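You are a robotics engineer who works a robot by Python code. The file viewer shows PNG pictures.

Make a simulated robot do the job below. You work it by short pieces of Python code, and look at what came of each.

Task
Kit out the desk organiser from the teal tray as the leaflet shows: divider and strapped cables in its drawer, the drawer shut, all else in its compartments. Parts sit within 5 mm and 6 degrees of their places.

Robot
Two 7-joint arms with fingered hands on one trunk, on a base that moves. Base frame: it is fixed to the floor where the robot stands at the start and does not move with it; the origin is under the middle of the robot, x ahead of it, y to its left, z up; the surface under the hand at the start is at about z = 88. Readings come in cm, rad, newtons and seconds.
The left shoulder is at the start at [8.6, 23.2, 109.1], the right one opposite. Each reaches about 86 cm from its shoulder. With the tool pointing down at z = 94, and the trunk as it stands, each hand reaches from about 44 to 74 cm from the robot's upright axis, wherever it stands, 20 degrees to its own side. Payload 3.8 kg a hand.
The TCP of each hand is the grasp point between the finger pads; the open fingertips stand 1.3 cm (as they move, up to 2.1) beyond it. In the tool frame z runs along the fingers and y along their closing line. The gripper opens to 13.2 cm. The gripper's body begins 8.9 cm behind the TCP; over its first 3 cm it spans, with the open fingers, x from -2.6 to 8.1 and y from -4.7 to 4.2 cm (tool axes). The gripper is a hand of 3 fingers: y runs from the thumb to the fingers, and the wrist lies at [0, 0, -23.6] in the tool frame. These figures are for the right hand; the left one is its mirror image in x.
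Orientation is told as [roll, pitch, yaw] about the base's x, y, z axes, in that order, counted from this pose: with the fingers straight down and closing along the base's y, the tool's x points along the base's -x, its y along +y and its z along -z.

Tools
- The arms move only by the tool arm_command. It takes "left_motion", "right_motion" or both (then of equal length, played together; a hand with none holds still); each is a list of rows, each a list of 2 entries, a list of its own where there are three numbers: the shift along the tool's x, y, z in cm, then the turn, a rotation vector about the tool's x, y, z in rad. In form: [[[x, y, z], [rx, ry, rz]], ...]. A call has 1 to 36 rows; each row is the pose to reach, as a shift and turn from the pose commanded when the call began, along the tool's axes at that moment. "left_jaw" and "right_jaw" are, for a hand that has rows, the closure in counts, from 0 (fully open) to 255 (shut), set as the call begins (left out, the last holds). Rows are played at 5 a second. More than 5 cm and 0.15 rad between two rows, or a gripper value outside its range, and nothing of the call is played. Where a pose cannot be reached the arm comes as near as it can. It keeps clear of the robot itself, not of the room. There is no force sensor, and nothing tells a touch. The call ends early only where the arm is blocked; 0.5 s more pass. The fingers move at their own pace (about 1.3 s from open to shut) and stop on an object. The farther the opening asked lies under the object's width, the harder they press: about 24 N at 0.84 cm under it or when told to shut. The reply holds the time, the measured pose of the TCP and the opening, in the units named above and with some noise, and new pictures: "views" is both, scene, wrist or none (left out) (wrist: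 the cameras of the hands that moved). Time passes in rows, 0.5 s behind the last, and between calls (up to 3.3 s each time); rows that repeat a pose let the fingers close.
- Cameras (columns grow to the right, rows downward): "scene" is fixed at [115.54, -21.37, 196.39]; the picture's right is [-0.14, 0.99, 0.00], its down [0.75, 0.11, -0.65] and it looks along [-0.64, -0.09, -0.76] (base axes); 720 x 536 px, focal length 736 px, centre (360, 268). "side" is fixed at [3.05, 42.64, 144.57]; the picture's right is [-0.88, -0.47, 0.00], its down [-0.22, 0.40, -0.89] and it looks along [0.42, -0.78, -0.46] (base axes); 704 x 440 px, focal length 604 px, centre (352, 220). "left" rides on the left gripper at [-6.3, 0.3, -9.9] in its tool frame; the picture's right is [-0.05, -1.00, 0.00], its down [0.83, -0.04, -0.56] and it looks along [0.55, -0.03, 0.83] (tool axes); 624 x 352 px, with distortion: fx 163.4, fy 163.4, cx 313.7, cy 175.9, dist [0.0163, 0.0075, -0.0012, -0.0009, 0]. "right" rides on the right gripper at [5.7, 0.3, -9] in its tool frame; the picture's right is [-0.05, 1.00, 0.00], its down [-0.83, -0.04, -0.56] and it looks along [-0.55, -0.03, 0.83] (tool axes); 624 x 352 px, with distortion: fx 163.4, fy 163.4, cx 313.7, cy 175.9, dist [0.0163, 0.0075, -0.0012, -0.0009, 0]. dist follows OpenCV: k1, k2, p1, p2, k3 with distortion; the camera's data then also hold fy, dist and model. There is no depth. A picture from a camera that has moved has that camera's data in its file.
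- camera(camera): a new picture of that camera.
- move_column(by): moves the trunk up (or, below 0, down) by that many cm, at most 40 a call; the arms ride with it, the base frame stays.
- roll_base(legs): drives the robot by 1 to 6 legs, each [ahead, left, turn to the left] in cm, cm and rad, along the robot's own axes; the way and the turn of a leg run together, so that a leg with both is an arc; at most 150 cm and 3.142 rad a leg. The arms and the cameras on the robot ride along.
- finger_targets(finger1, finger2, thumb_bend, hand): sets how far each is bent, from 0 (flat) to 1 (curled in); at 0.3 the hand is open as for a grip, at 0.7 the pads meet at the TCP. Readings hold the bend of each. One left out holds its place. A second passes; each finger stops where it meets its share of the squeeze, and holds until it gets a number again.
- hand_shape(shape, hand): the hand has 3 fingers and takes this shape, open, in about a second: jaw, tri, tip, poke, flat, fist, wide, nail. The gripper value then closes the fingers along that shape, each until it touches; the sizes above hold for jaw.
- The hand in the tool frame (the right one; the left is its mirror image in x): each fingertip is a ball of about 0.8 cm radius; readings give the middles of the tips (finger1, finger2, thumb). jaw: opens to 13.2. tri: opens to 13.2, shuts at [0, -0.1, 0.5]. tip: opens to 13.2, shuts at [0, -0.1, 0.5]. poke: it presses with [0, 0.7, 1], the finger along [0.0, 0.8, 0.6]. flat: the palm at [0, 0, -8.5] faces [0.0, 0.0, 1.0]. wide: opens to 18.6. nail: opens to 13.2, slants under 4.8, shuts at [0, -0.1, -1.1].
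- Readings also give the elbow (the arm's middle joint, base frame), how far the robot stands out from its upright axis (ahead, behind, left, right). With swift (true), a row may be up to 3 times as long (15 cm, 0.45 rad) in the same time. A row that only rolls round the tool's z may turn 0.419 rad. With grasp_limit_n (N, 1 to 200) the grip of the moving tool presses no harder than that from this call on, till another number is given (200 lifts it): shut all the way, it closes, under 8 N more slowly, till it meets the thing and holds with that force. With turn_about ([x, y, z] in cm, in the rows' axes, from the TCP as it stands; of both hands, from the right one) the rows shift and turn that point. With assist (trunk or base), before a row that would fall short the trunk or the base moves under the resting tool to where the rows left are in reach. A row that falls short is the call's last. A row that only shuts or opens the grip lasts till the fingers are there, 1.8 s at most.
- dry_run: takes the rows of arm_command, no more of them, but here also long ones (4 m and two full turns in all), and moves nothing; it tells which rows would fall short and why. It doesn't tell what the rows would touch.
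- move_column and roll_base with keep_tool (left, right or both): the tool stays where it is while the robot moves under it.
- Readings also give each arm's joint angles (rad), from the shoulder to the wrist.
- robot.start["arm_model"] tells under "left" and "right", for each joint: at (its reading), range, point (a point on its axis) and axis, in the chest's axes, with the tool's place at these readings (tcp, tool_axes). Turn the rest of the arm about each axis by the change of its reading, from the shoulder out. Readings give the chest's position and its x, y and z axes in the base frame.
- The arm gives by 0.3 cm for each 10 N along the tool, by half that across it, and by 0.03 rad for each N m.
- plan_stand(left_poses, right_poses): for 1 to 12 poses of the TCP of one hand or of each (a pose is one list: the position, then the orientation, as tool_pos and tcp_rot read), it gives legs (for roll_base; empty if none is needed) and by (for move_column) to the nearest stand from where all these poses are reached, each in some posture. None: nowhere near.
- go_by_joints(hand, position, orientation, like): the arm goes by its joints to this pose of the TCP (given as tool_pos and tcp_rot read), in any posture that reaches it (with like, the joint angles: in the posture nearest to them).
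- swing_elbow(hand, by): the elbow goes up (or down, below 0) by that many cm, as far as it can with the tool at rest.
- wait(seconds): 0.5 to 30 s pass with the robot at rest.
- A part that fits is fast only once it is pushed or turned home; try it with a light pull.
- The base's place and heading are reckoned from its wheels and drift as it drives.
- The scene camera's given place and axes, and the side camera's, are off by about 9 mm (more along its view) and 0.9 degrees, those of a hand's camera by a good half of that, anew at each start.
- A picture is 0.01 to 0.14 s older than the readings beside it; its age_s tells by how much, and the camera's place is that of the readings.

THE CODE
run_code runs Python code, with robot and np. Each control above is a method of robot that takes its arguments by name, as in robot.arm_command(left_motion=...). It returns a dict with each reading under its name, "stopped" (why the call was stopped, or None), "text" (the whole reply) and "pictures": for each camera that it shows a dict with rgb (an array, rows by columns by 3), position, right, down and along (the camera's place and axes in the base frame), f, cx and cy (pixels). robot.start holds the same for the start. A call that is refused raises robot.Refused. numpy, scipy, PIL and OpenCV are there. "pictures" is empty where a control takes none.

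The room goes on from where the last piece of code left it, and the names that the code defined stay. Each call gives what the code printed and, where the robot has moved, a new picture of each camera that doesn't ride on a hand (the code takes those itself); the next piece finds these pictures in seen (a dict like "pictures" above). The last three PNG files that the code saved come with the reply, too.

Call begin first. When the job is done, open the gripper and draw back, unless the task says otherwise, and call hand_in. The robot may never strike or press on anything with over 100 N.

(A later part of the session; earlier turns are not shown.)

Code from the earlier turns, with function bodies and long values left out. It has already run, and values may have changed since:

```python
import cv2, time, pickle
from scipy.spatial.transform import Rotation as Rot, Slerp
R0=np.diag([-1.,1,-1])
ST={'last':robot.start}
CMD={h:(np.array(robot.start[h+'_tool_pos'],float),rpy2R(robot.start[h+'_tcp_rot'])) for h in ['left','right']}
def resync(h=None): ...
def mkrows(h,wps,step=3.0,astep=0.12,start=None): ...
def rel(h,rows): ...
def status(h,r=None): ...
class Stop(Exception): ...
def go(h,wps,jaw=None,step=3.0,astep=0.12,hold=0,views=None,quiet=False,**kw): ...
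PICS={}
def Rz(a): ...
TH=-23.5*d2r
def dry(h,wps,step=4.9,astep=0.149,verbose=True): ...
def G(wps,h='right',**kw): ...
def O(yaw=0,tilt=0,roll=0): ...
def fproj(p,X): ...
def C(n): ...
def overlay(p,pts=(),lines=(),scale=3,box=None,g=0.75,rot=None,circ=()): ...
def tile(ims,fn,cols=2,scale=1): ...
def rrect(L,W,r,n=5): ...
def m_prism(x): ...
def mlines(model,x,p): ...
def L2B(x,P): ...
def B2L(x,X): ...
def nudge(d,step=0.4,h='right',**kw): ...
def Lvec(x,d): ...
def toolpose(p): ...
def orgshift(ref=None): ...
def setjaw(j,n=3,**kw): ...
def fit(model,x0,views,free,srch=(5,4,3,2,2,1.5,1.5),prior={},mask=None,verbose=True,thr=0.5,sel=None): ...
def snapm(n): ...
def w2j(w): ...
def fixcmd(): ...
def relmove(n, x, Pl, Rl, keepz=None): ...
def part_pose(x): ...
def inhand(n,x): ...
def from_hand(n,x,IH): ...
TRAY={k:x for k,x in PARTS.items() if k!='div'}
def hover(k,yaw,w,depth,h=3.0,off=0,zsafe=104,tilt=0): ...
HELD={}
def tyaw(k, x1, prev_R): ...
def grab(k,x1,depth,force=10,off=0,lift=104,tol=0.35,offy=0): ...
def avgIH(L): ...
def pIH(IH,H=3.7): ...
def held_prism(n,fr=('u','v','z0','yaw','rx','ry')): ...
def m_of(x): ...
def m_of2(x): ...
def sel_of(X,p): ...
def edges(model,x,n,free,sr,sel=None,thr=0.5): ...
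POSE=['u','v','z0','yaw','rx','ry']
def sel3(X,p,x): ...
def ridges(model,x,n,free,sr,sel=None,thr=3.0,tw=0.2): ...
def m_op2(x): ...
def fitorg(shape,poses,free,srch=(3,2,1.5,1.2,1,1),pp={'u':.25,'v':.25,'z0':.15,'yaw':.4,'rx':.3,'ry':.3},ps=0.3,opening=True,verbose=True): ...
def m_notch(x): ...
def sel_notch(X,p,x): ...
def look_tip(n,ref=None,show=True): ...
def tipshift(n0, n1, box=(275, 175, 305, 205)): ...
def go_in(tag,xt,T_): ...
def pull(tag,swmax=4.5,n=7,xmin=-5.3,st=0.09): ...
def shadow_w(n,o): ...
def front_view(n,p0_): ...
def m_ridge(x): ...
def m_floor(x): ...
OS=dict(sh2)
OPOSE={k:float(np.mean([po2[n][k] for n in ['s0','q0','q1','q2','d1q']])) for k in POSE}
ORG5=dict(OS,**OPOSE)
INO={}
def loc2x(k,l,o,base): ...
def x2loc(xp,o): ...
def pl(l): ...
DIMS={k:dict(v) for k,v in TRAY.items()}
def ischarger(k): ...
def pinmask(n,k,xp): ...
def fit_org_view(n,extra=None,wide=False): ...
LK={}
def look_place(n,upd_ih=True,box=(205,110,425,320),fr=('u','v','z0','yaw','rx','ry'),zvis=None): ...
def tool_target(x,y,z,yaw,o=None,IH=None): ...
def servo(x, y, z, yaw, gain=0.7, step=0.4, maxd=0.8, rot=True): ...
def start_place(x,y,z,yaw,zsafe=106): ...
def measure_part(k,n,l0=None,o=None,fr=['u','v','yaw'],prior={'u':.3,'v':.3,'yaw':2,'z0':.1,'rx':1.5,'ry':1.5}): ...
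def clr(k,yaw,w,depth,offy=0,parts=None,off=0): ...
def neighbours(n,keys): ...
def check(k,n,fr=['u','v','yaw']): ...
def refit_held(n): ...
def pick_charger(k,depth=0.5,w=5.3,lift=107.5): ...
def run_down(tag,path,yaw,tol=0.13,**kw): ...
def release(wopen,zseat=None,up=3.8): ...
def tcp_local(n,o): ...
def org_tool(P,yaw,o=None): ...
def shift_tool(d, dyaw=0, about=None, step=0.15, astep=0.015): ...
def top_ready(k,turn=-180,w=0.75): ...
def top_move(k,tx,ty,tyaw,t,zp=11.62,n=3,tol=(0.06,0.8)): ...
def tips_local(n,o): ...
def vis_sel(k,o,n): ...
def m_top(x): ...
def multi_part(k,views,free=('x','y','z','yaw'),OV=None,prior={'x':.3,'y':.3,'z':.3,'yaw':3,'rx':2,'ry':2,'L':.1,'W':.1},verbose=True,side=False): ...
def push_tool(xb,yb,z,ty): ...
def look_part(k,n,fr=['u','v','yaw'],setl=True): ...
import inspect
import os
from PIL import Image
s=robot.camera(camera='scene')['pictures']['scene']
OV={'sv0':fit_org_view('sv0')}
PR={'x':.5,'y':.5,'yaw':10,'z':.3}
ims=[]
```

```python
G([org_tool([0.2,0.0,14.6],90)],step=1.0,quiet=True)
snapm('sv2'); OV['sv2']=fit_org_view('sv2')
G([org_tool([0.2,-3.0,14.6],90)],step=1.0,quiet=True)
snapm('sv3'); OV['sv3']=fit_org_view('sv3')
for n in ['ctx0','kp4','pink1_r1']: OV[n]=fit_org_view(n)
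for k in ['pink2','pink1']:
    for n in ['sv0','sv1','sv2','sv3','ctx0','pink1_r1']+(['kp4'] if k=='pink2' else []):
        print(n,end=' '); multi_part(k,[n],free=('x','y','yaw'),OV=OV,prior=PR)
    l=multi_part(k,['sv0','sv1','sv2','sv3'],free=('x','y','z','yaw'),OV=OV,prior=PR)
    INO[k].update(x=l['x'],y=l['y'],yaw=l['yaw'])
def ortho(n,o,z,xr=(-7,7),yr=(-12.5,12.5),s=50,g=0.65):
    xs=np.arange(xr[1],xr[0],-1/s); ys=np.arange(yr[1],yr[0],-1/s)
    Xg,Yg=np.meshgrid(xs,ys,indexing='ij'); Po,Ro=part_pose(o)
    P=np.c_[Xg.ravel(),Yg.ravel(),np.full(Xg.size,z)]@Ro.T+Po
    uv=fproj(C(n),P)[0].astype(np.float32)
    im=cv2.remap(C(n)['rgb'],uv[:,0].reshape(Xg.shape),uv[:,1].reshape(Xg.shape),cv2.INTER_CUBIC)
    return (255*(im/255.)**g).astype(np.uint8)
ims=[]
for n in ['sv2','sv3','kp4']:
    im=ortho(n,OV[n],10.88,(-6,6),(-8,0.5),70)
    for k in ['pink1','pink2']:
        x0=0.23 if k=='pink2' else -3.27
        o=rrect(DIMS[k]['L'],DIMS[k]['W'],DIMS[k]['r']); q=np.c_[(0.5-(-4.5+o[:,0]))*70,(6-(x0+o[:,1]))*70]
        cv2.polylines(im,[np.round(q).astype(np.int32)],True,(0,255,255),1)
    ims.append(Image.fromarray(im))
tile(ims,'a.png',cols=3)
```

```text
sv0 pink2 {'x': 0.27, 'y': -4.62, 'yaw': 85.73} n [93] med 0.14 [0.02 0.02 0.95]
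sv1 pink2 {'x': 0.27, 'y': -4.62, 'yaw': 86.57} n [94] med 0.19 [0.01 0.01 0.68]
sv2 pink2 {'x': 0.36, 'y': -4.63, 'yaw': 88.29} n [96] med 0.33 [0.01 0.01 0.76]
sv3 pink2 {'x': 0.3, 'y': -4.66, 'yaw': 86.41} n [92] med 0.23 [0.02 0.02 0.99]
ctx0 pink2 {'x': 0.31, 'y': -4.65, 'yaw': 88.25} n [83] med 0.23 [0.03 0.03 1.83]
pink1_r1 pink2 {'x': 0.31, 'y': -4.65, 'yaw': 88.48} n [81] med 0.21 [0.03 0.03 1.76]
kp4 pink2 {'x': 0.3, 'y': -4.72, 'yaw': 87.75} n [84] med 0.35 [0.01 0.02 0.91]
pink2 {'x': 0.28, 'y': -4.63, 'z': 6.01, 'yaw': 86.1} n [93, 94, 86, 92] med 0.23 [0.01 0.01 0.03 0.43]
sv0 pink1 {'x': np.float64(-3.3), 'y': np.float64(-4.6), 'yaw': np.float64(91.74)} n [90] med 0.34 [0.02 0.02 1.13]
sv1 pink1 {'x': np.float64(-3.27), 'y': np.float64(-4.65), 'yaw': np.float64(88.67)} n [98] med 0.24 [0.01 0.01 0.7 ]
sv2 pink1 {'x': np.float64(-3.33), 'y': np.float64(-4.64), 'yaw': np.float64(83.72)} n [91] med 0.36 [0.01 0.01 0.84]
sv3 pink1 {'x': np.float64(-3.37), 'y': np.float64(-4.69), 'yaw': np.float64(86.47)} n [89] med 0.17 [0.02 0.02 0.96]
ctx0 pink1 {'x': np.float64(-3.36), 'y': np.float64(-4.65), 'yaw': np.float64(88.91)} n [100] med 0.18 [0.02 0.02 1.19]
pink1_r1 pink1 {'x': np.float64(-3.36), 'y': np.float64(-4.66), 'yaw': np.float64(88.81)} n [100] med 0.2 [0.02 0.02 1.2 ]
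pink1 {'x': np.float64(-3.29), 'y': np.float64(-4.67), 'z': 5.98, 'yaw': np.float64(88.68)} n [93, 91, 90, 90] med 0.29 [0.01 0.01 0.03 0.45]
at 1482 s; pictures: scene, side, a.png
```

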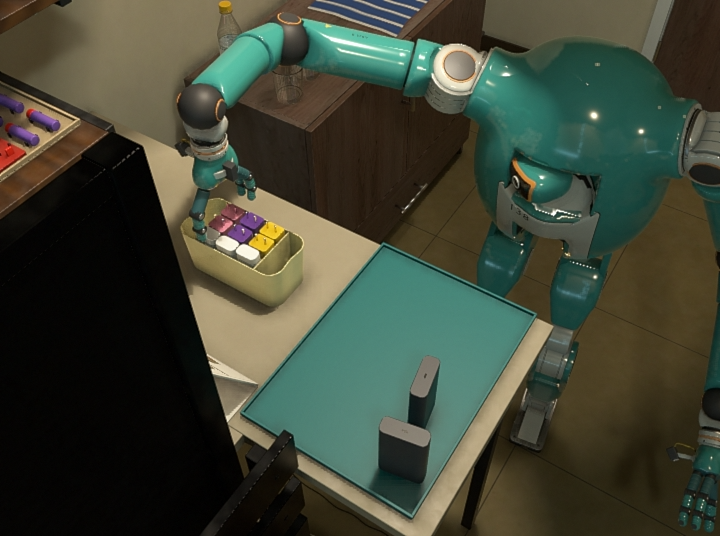

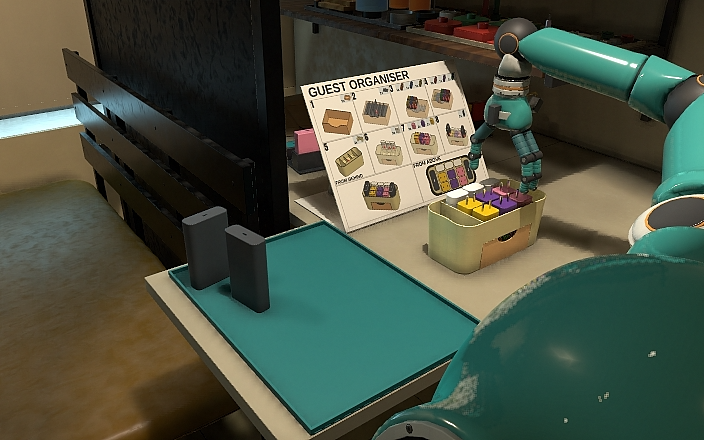

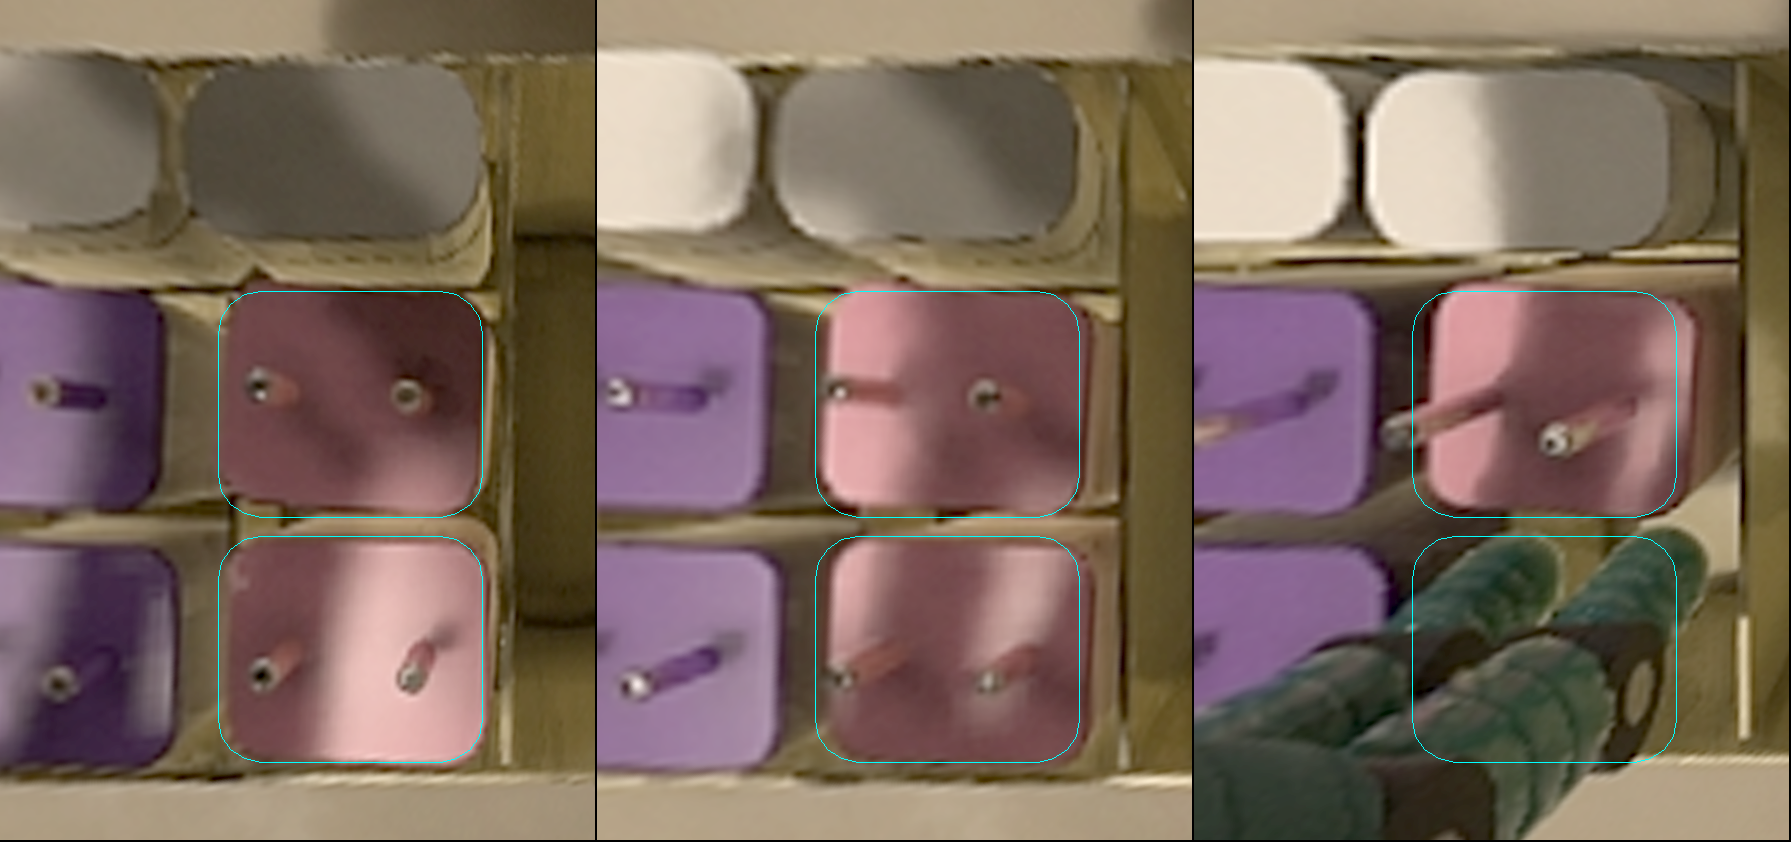

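```python
fixcmd(); G([org_tool([-1.0,0.0,19],90)],step=1.5,quiet=True); print(status('right'))
def rpy_of(R):
    return Rot.from_matrix(R@R0.T).as_euler('xyz')
print(rpy_of(CMD['right'][1]),ST['last']['right_tcp_rot'])
def grip_pose(k,yaw,depth,h=0):
    x=TRAY[k]; Rg=O(yaw,0); return L2B(x,[0,0,x['H']-depth])-Rg@[0,0,0.47]+[0,0,h],Rg
for k,yaw in [('bank1',98.8),('bank1',8.8),('bank1',-81.2),('bank2',8.7),('bank2',98.7),('bank2',-81.3)]:
    print(k,yaw,clr(k,yaw,10,1.3))
    wps=[grip_pose(k,yaw,1.3,5),grip_pose(k,yaw,1.3,0)]
    rows=mkrows('right',wps,100,1.0); r=robot.dry_run(right_motion=rel('right',rows)); print('   ',r['text'].split('\n')[0][:500])
for y in (8.58,-8.58):
    wps=[org_tool([0,y,26],90),org_tool([0,y,11.5],90)]
    rows=mkrows('right',wps,100,1.0); r=robot.dry_run(right_motion=rel('right',rows)); print(y,r['text'].split('\n')[0][:500])
```

```text
right t=1482.9 pos [ 26.96 -56.48 106.72] err [-0.01 -0.06 -0.23] rot_err [-0.001, 0.003, 0.002] w 10.68 q [1.611, 1.662, -0.946, 1.506, 1.777, -1.852, -2.754] elb [-1.21, -52.2, 121.73] stopped None
[0.   0.   1.14] [0.002, 0.002, 1.138]
bank1 98.8 {'bank2': 1.65}
    every row is in reach
bank1 8.8 {'bank2': 6.9}
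    every row is in reach
bank1 -81.2 {'bank2': 1.44}
    every row is in reach
bank2 8.7 {'bank1': 6.45}
    right hand would fall short: row 2, 3 (row 2: the arm is stretched; short by 10.8 cm and 0.279 rad; no clear posture reaches the last pose from here; it does with the base 20.0 cm ahead and 0.0 to the left; it does with the tool turned by [-0.14, -0.506, 0.0] rad about the base axes; with assist the robot looks for a place from which the rows are in reach)
bank2 98.7 {'bank1': -0.66}
    right hand would fall short: row 1, 2 (row 1: the arm is stretched; short by 10.8 cm and 0.035 rad; no clear posture reaches the last pose from here; it does with the base 20.0 cm ahead and 0.0 to the left; it does with the tool turned by [-0.14, -0.506, 0.0] rad about the base axes; with assist the robot looks for a place from which the rows are in reach)
bank2 -81.3 {'bank1': -0.68}
    right hand would fall short: row 3, 4 (row 3: the arm is stretched; short by 11.0 cm and 0.628 rad; no clear posture reaches the last pose from here; it does with the base 20.0 cm ahead and 0.0 to the left; it does with the tool turned by [-0.14, -0.506, 0.0] rad about the base axes; with assist the robot looks for a place from which the rows are in reach)
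8.58 every row is in reach
-8.58 right hand would fall short: row 1, 2 (row 1: joint 6, 7 at its end (1 is at the shoulder); short by 2.7 cm and 0.0 rad; another posture of the arm reaches the last pose; with assist the robot looks for a place from which the rows are in reach)
at 1483 s; pictures: scene, side
```

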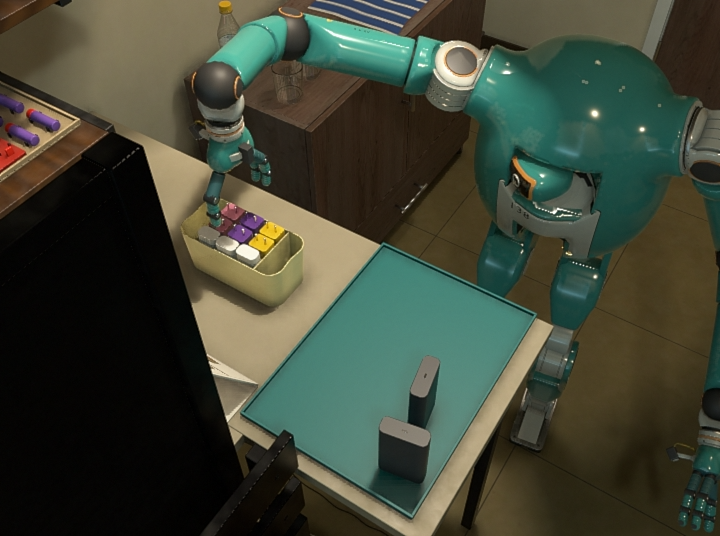

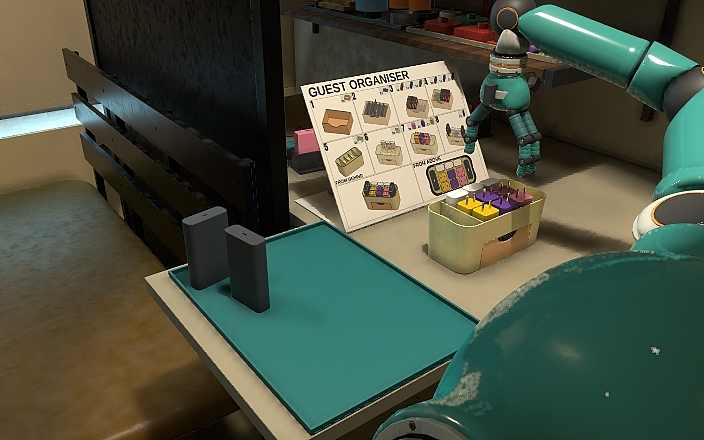

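```python
print(robot.start['arm_model']['right'].keys() if isinstance(robot.start['arm_model']['right'],dict) else '')
def T2B(u,v,z): return Rz(TH)@np.array([u,v,z],float)
fixcmd()
G([(T2B(47,-25,108),O(40)),(T2B(48,-12,108),O(-20)),(T2B(52,-3,108),O(-81.2))],jaw=w2j(10),quiet=True); fixcmd(); print(status('right'))
x1,im=hover('bank1',-81.2,10,1.3,h=4.0,zsafe=106)
im2=overlay(C('bank1_h'),lines=mlines(m_prism,x1,C('bank1_h')),scale=2.2,box=(0,0,624,352))
tile([im],'a.png',cols=1); im2.save('b.png')
```

```text
dict_keys(['at', 'range', 'point', 'axis', 'slides', 'tcp', 'tool_axes'])
right t=1488.7 pos [ 46.44 -23.58 107.84] err [-0.05 -0.09 -0.16] rot_err [0.002, 0.001, -0.001] w 10.1 q [2.119, 0.855, -1.299, 1.356, 1.857, -1.756, 0.916] elb [21.82, -39.08, 125.37] stopped None
clearance {'bank2': 1.44}
{'u': 59.49, 'v': 2.89, 'yaw': 8.92} n 363 med 0.11 sd [0.02 0.01 0.44]
bank1 moved by [-0.03, -0.01, 0.13] tcp in part [-0.04  0.1  15.27] q [2.107, 0.496, -1.332, 0.757, 1.74, -1.733, 0.644]
at 1491 s; pictures: scene, side, a.png, b.png
```

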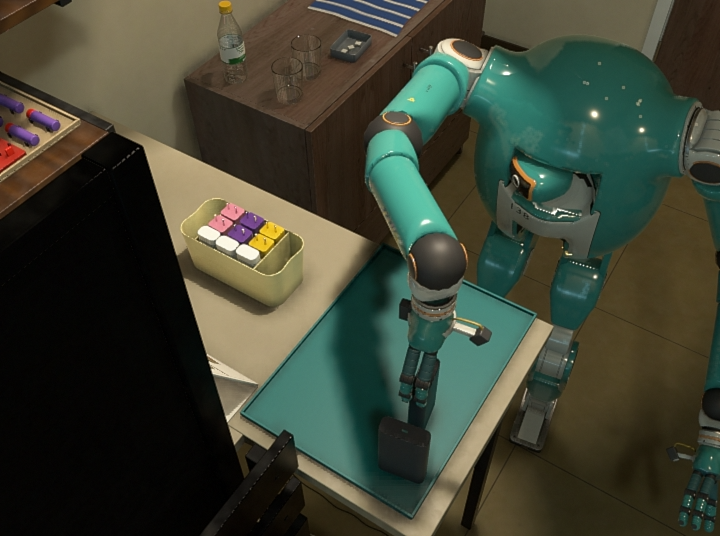

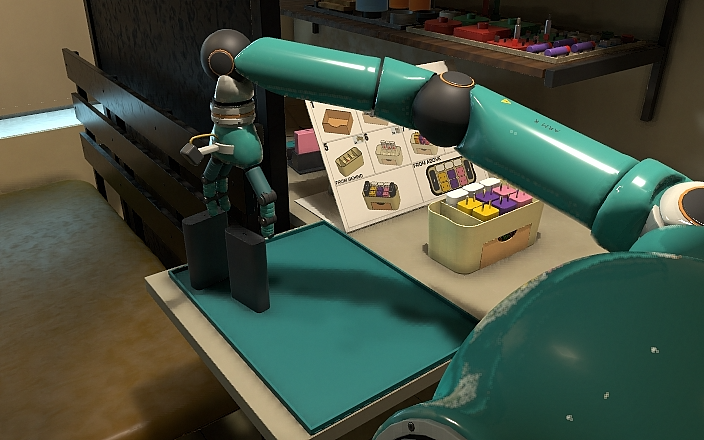

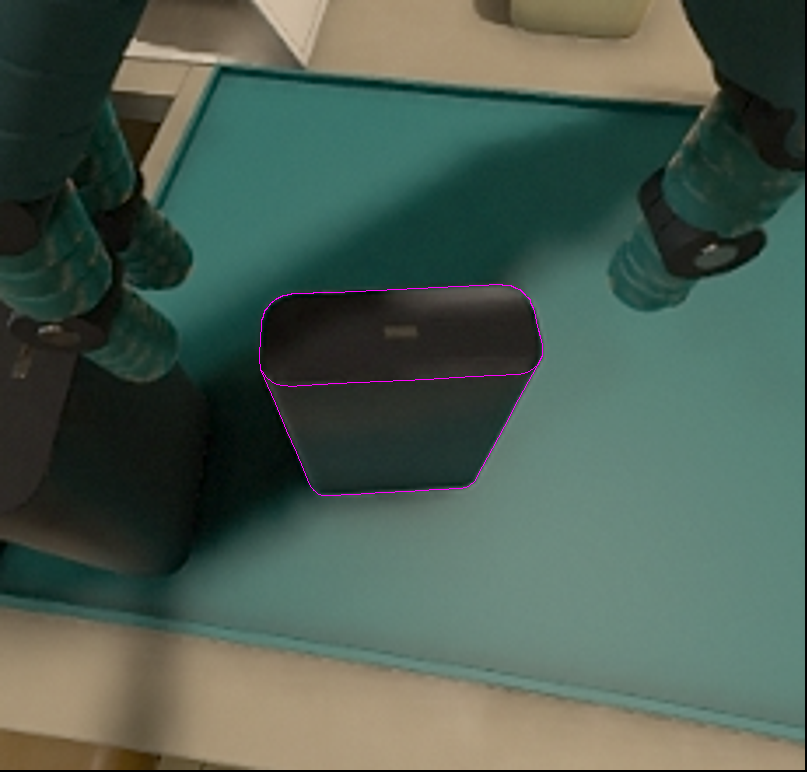

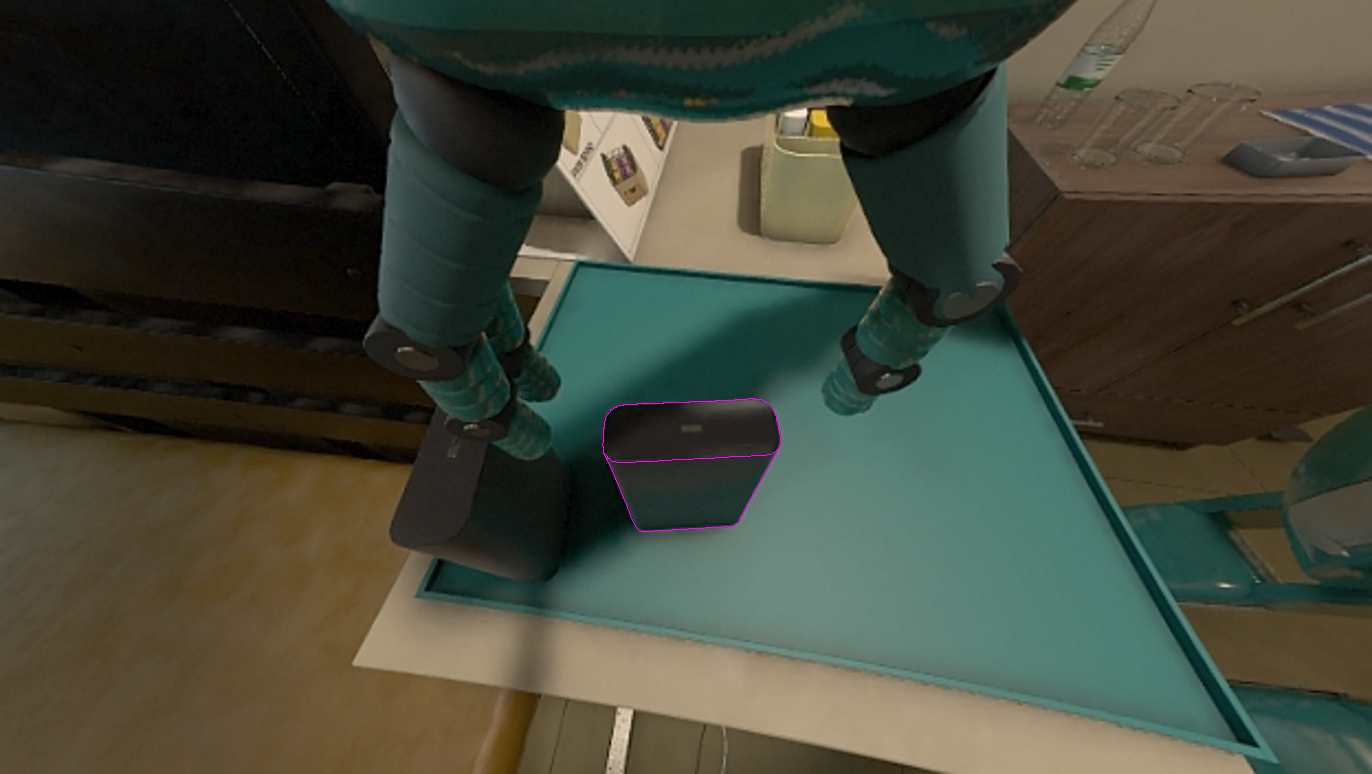

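```python
def grab_bank(k,x1,depth=1.3,force=16,lift=2.5):
    TRAY[k]=x1; n=k+'_h'; Rg=O(tyaw(k,x1,CMD['right'][1]),0)
    Pl=np.array([0,0,x1['H']-depth+0.47]); Pg=L2B(x1,Pl)
    G([relmove(n,None,Pg+[0,0,2.4],Rg),relmove(n,None,Pg,Rg)],step=0.5,quiet=True)
    x2,im=check(k,k+'_g')
    for i in range(2):
        e=Pl-B2L(x2,toolpose(k+'_g')[0])
        if np.abs(e[:2]).max()>1.0: im.save('a.png'); raise Stop('part moved')
        if np.abs(e[:2]).max()>0.1 or abs(e[2])>0.15:
            nudge(Lvec(x2,e),0.15); x2,im=check(k,k+'_g')
    IH=inhand(k+'_g',x2)
    setjaw(w2j(8.6),3); print('w',ST['last']['right_gripper_width'])
    r=setjaw(255,8,grasp_limit_n=5); print('width',r['right_gripper_width'])
    r=setjaw(255,4,grasp_limit_n=force); print('width',r['right_gripper_width'],r['right_fingertips'])
    nudge([0,0,1.0],0.3); nudge([0,0,lift-1.0],0.7)
    p=snapm(k+'_l'); xh=fit(m_prism,from_hand(k+'_l',x2,IH),[k+'_l'],POSE,srch=(5,4,3,2,1.5,1.2),prior={'z0':0.15,'rx':2,'ry':2})
    IH2=inhand(k+'_l',xh); print('at grip',pIH(IH,x2['H'])); print('lifted ',pIH(IH2,x2['H']),'w',ST['last']['right_gripper_width'])
    HELD.update(k=k,x=x2,IH=IH2,IHg=IH)
    return [im,overlay(C(k+'_l'),lines=mlines(m_prism,xh,C(k+'_l')),scale=3.5,box=(200,100,430,320))]
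ims=grab_bank('bank1',x1); tile(ims,'a.png',cols=2); print(status('right'))
```

```text
{'u': 59.55, 'v': 2.92, 'yaw': 8.69} n 369 med 0.16 sd [0.01 0.01 0.33]
bank1 moved by [0.05, 0.03, -0.23] tcp in part [-0.03 -0.06 11.54] q [2.065, 0.52, -1.382, 0.836, 1.758, -1.656, 0.677]
w 8.83
width 6.96
width 6.78 [[1.21, 3.98, 0.49], [-1.24, 4.0, 0.45], [-0.02, -4.55, 0.42]]
{'u': 59.57, 'v': 2.82, 'z0': 91.06, 'yaw': 8.82, 'rx': -0.26, 'ry': 0.12} n 289 med 0.11 sd [0.04 0.03 0.04 0.36 0.18 0.3 ]
at grip bottom [ 0.04  0.04 11.54] top [ 0.06  0.03 -0.81] rot [-0.  -0.1 89.8]
lifted  bottom [-0.01  0.01 11.58] top [ 0.06  0.01 -0.77] rot [-0.2 -0.3 90. ] w 6.78
right t=1502.1 pos [ 55.87 -21.39 102.66] err [ 0.12 -0.21 -0.21] rot_err [0.002, 0.004, -0.001] w 6.78 q [2.101, 0.51, -1.365, 0.789, 1.761, -1.702, 0.654] elb [27.57, -30.13, 121.97] stopped None
at 1502 s; pictures: scene, side, a.png
```

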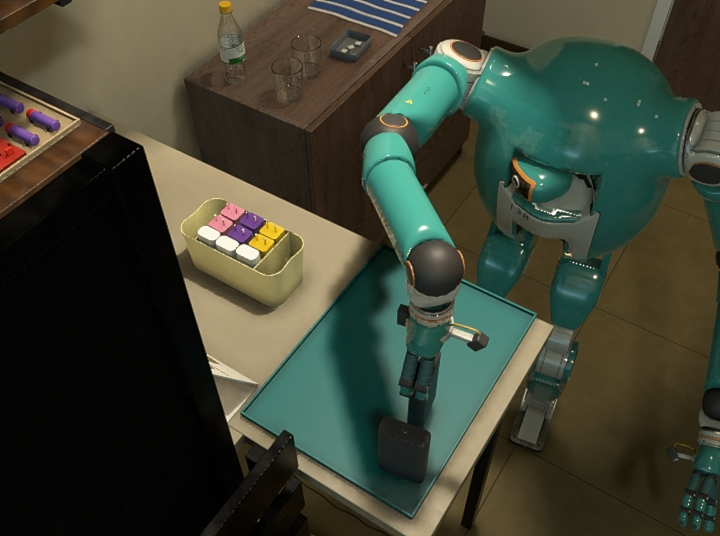

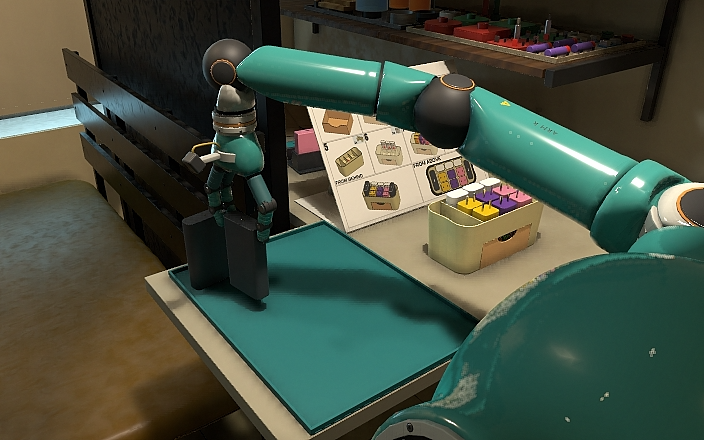

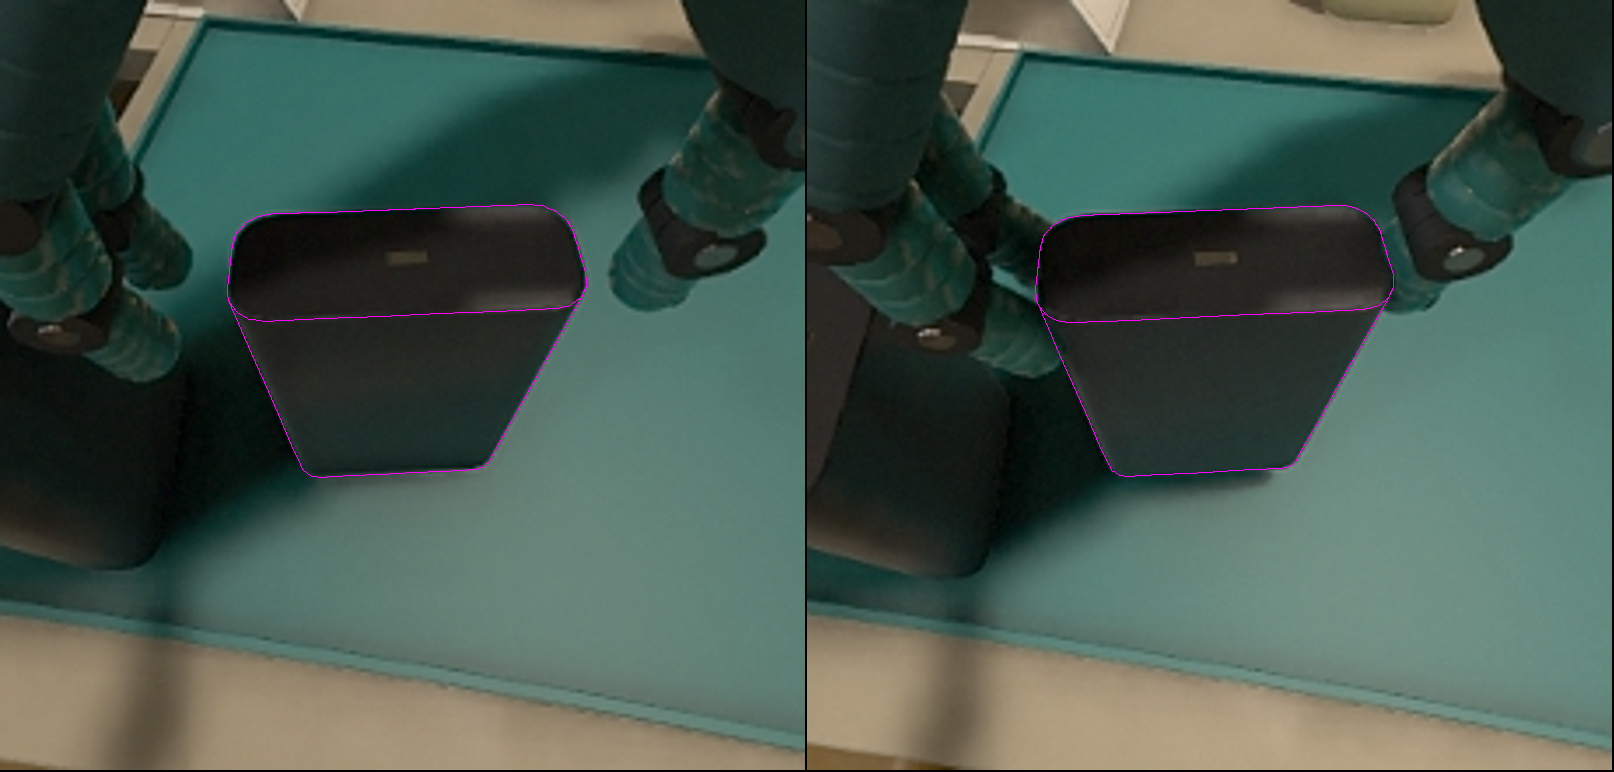

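```python
HELD['IH']=avgIH([HELD['IH'],HELD['IH'],HELD['IHg']])
print(robot.start['arm_model']['right']['range'])
fixcmd()
tp=tool_target(0,-8.58,13.5,0); print(tp[0], Rz(-TH)@tp[0])
wps=[(T2B(53,-3,107),O(-84)),(T2B(47,-15,113),O(-88)),(T2B(44,-30,114.5),O(-90))]
print(dry('right',wps+[tool_target(-3,-5,14.5,0),tp,tool_target(0,-8.58,0.3,0)]))
G(wps,step=2.0,astep=0.08,quiet=True); fixcmd(); print(status('right'))
IHb,im=refit_held('b1_l2'); im.save('a.png')
```

```text
[[-1.15192, 2.96706], [-0.40143, 2.56563], [-2.56563, 2.56563], [0.03491, 2.51327], [-2.86234, 2.86234], [-2.00713, 2.00713], [-3.00197, 3.00197]]
[ 24.22 -64.67 113.02] [ 48.   -49.65 113.02]
True
right t=1506.7 pos [ 28.47 -45.25 114.4 ] err [ 0.08 -0.19 -0.1 ] rot_err [0.003, 0.002, 0.005] w 6.77 q [2.096, 1.59, -1.215, 1.669, 1.962, -1.951, 0.705] elb [1.62, -50.66, 126.05] stopped None
bottom [-0.01  0.02 11.63] top [ 0.03 -0.03 -0.72] rot [ 0.  -0.3 90.1]
at 1507 s; pictures: scene, side, a.png
```

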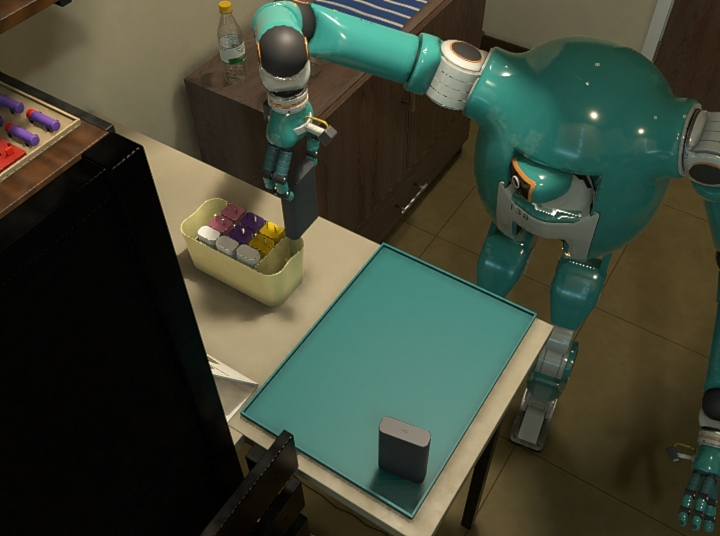

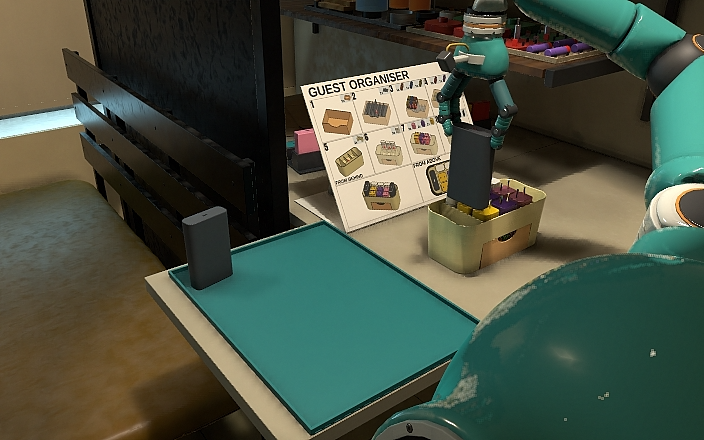

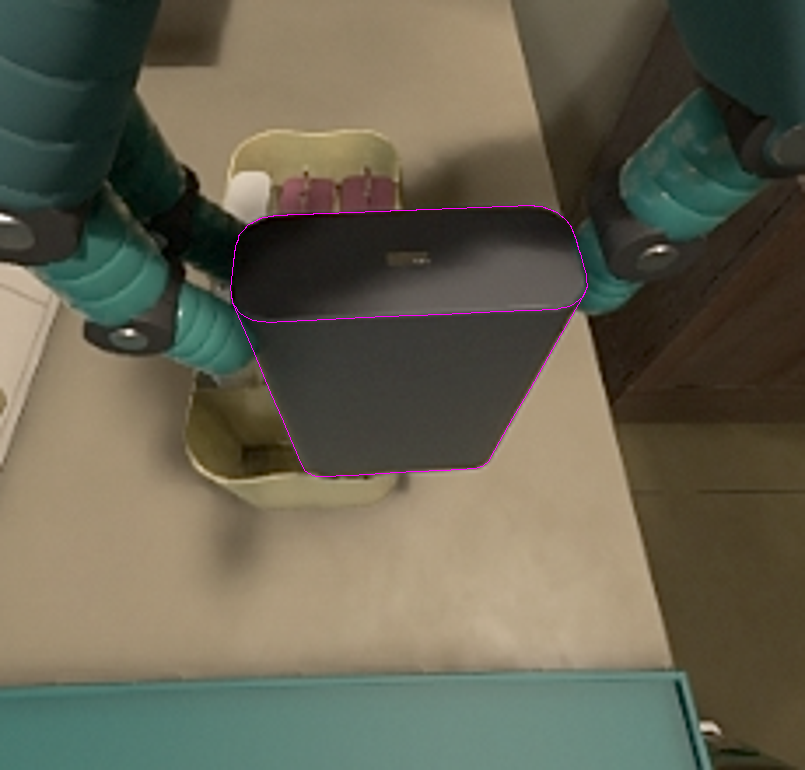

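```python
HELD['IH']=avgIH([HELD['IH'],IHb])
G([tool_target(-2.5,0,14.6,0),tool_target(0,-8.58,14.4,0)],step=1.5,quiet=True); fixcmd(); print(status('right'))
G([tool_target(0,-8.58,12.0,0)],step=0.8,quiet=True); LK.clear(); LK['tgt']=(0,-8.58,12.0,0)
im=look_place('b1a'); print('by grip',pl(LK['l0']),LK['l0']['rx'],LK['l0']['ry']); im.save('a.png'); print(status('right'))
```

```text
right t=1510.5 pos [ 24.33 -64.79 113.97] err [ 0.08 -0.13  0.02] rot_err [0.006, 0.001, 0.005] w 6.77 q [2.03, 1.618, -1.269, 1.047, 1.688, -2.002, 0.009] elb [0.99, -51.13, 124.8] stopped None
b1a x=-0.01 y=-8.46 z=11.67 yaw=0.11 tx=0.06 ty=-8.45 | slip bottom [-0.03 -0.03  0.02] top [-0.    0.03  0.02] w 6.77 | org [0.1, -0.15, 0.13, -0.04] err [ 0.13 -0.02 -0.31]
by grip x=0.01 y=-8.42 z=11.69 yaw=0.27 tx=0.03 ty=-8.45 0.10927718560193722 0.09006253422047818
right t=1512.1 pos [ 24.38 -64.68 111.24] err [ 0.13 -0.02 -0.31] rot_err [0.003, 0.002, 0.004] w 6.77 q [1.957, 1.651, -1.286, 1.124, 1.733, -1.923, 0.038] elb [-0.3, -51.42, 124.47] stopped None
at 1512 s; pictures: scene, side, a.png
```

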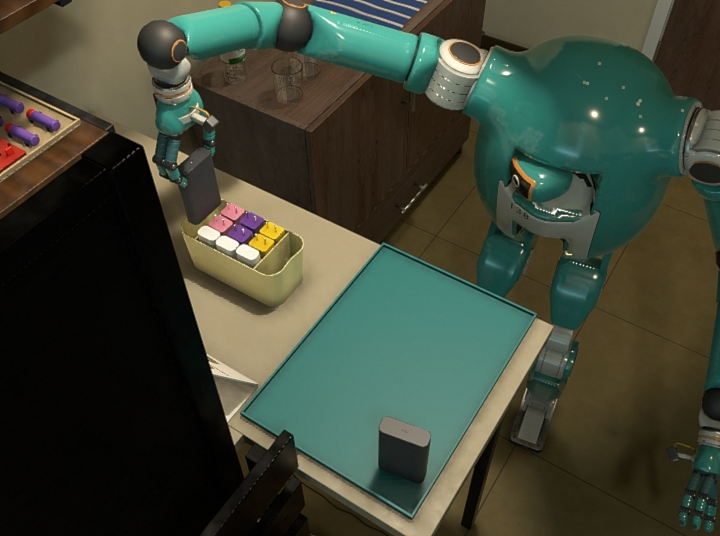

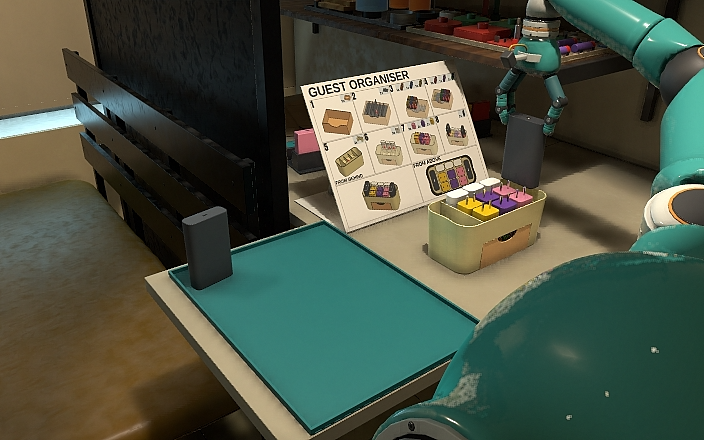

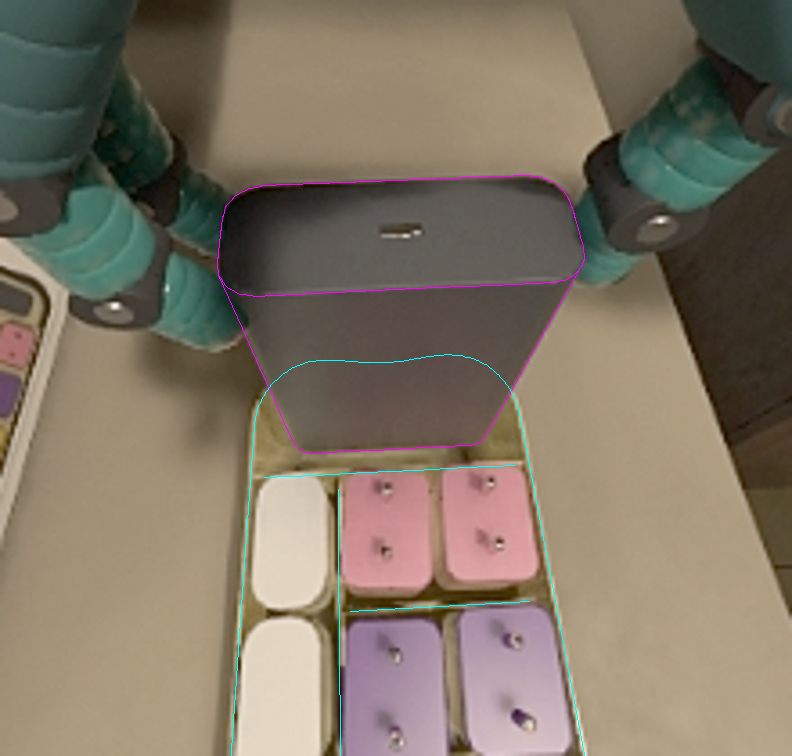

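```python
ok=run_down('b1b',[(0,-8.68,10.8),(0,-8.68,9.2),(0,-8.66,6.5),(0,-8.62,3.5)],0,step=0.5); print(ok,status('right'))
```

```text
b1b0 x=-0.05 y=-8.68 z=10.74 yaw=0.08 tx=0.02 ty=-8.67 | slip bottom [-0.04 -0.03  0.02] top [-0.    0.02  0.02] w 6.77 | org [0.08, -0.11, 0.16, -0.03] err [ 0.13 -0.19 -0.21]
     by grip: x=-0.02 y=-8.64 z=10.76 yaw=0.19 tx=-0.01 ty=-8.67
b1b1 x=-0.06 y=-8.63 z=9.25 yaw=-0.43 tx=0.04 ty=-8.62 | slip bottom [-0.04 -0.02  0.01] top [0.   0.03 0.01] w 6.77 | org [-0.07, -0.1, 0.16, -0.01] err [ 0.05  0.02 -0.06]
     by grip: x=-0.04 y=-8.59 z=9.25 yaw=-0.38 tx=0.01 ty=-8.63
b1b2 x=-0.02 y=-8.74 z=6.33 yaw=0.21 tx=-0.02 ty=-8.64 | slip bottom [-0.05 -0.01  0.04] top [-0.01 -0.    0.04] w 6.77 | org [0.05, -0.1, 0.12, -0.0] err [ 0.17  0.03 -0.13]
     by grip: x=-0.01 y=-8.68 z=6.37 yaw=0.11 tx=-0.02 ty=-8.62
b1b3 x=0.08 y=-8.82 z=3.41 yaw=0.22 tx=0.05 ty=-8.70 | slip bottom [-0.09 -0.    0.07] top [-0.03 -0.01  0.07] w 6.77 | org [0.07, -0.06, 0.17, -0.01] err [ 0.15 -0.15 -0.25]
     by grip: x=0.08 y=-8.72 z=3.47 yaw=0.14 tx=0.06 ty=-8.66
True right t=1519.3 pos [ 24.31 -65.   103.09] err [ 0.15 -0.15 -0.25] rot_err [-0.001, 0.005, 0.005] w 6.77 q [1.759, 1.716, -1.316, 1.283, 1.799, -1.693, 0.082] elb [-2.35, -51.95, 122.28] stopped None
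at 1519 s; pictures: scene, side, a.png
```

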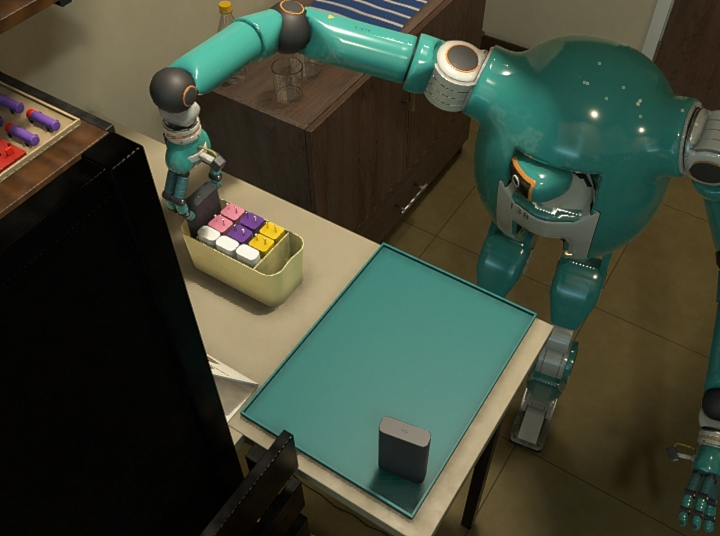

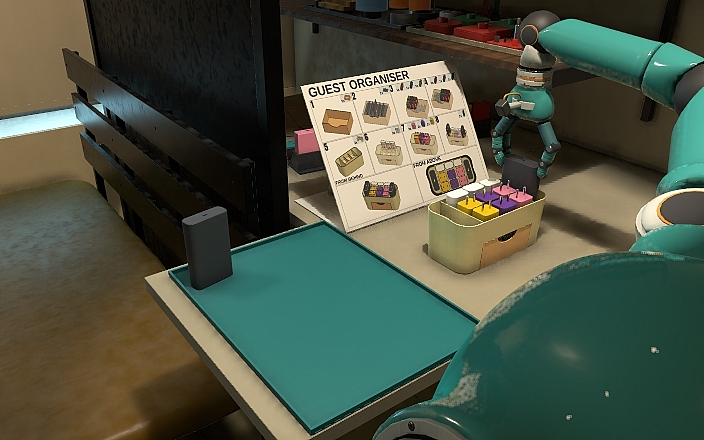

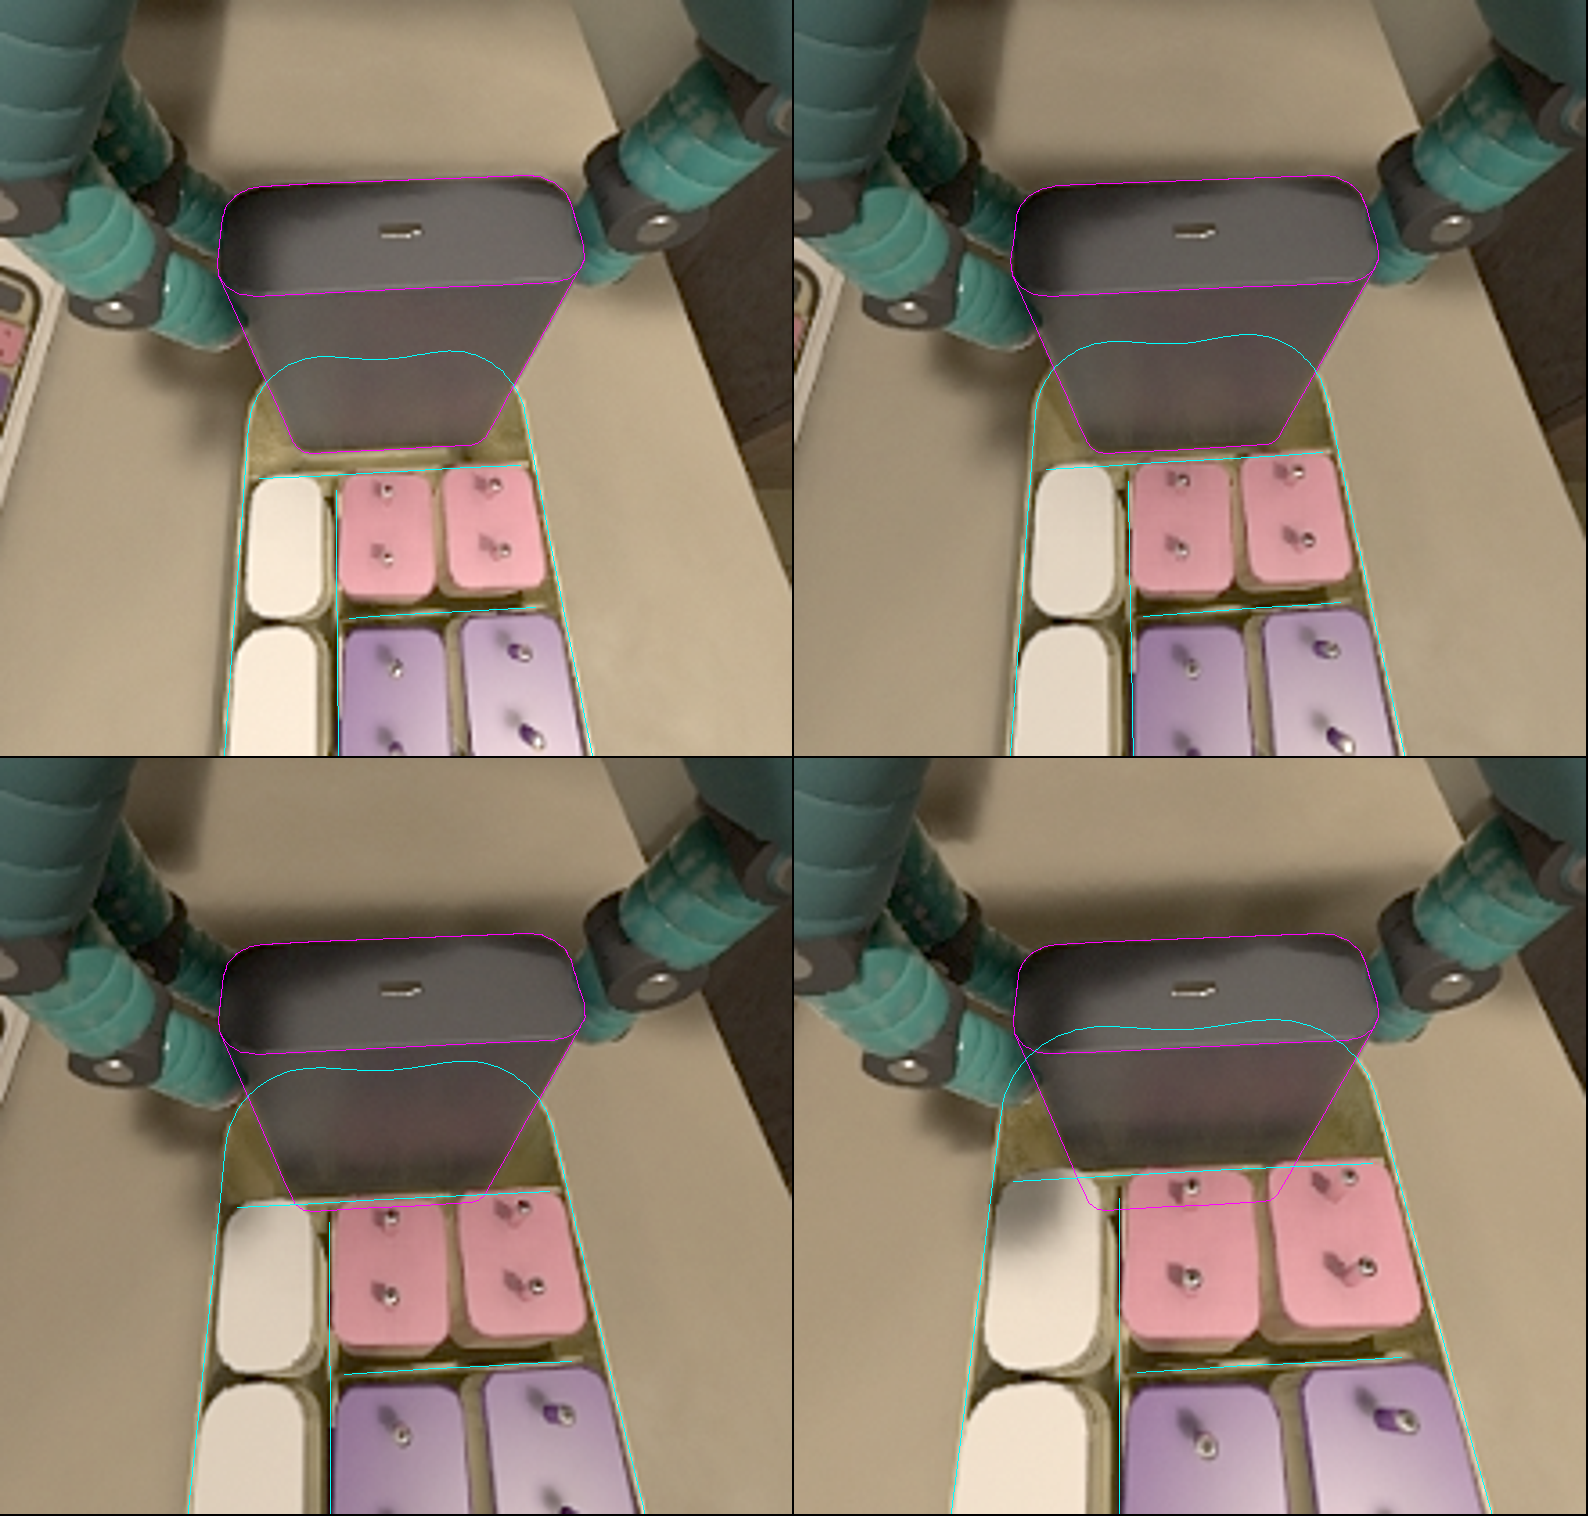

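```python
ok=run_down('b1c',[(0,-8.64,1.6),(0,-8.62,0.9),(0,-8.62,0.55)],0,step=0.3,gain=0.6); print(ok,status('right'))
print('cmd z',CMD['right'][0][2], 'org shift',orgshift if False else '')
```

```text
b1c0 x=-0.01 y=-8.74 z=1.71 yaw=0.24 tx=0.06 ty=-8.72 | slip bottom [-0.09 -0.01  0.06] top [-0.03  0.    0.06] w 6.77 | org [0.03, -0.15, 0.23, 0.01] err [ 0.2  -0.06 -0.09]
     by grip: x=0.00 y=-8.65 z=1.77 yaw=0.11 tx=0.06 ty=-8.69
b1c1 x=0.04 y=-8.66 z=0.85 yaw=-0.07 tx=0.06 ty=-8.63 | slip bottom [-0.04  0.01  0.05] top [-0.02  0.01  0.05] w 6.77 | org [-0.08, 0.0, 0.09, 0.02] err [ 0.13 -0.16 -0.09]
     by grip: x=0.04 y=-8.62 z=0.89 yaw=-0.22 tx=0.05 ty=-8.61
b1c2 x=0.00 y=-8.69 z=0.51 yaw=-0.09 tx=0.01 ty=-8.62 | slip bottom [-0.04  0.02  0.04] top [-0.01  0.02  0.04] w 6.77 | org [0.02, -0.1, 0.07, -0.03] err [ 0.15 -0.06 -0.03]
     by grip: x=-0.02 y=-8.65 z=0.55 yaw=-0.29 tx=-0.01 ty=-8.61
True right t=1524.1 pos [ 24.24 -64.82 100.28] err [ 0.15 -0.06 -0.03] rot_err [0.001, 0.007, -0.002] w 6.77 q [1.695, 1.724, -1.33, 1.321, 1.817, -1.613, 0.098] elb [-2.99, -52.0, 122.04] stopped None
cmd z 100.31261138385857 org shift
at 1524 s; pictures: scene, side, a.png
```

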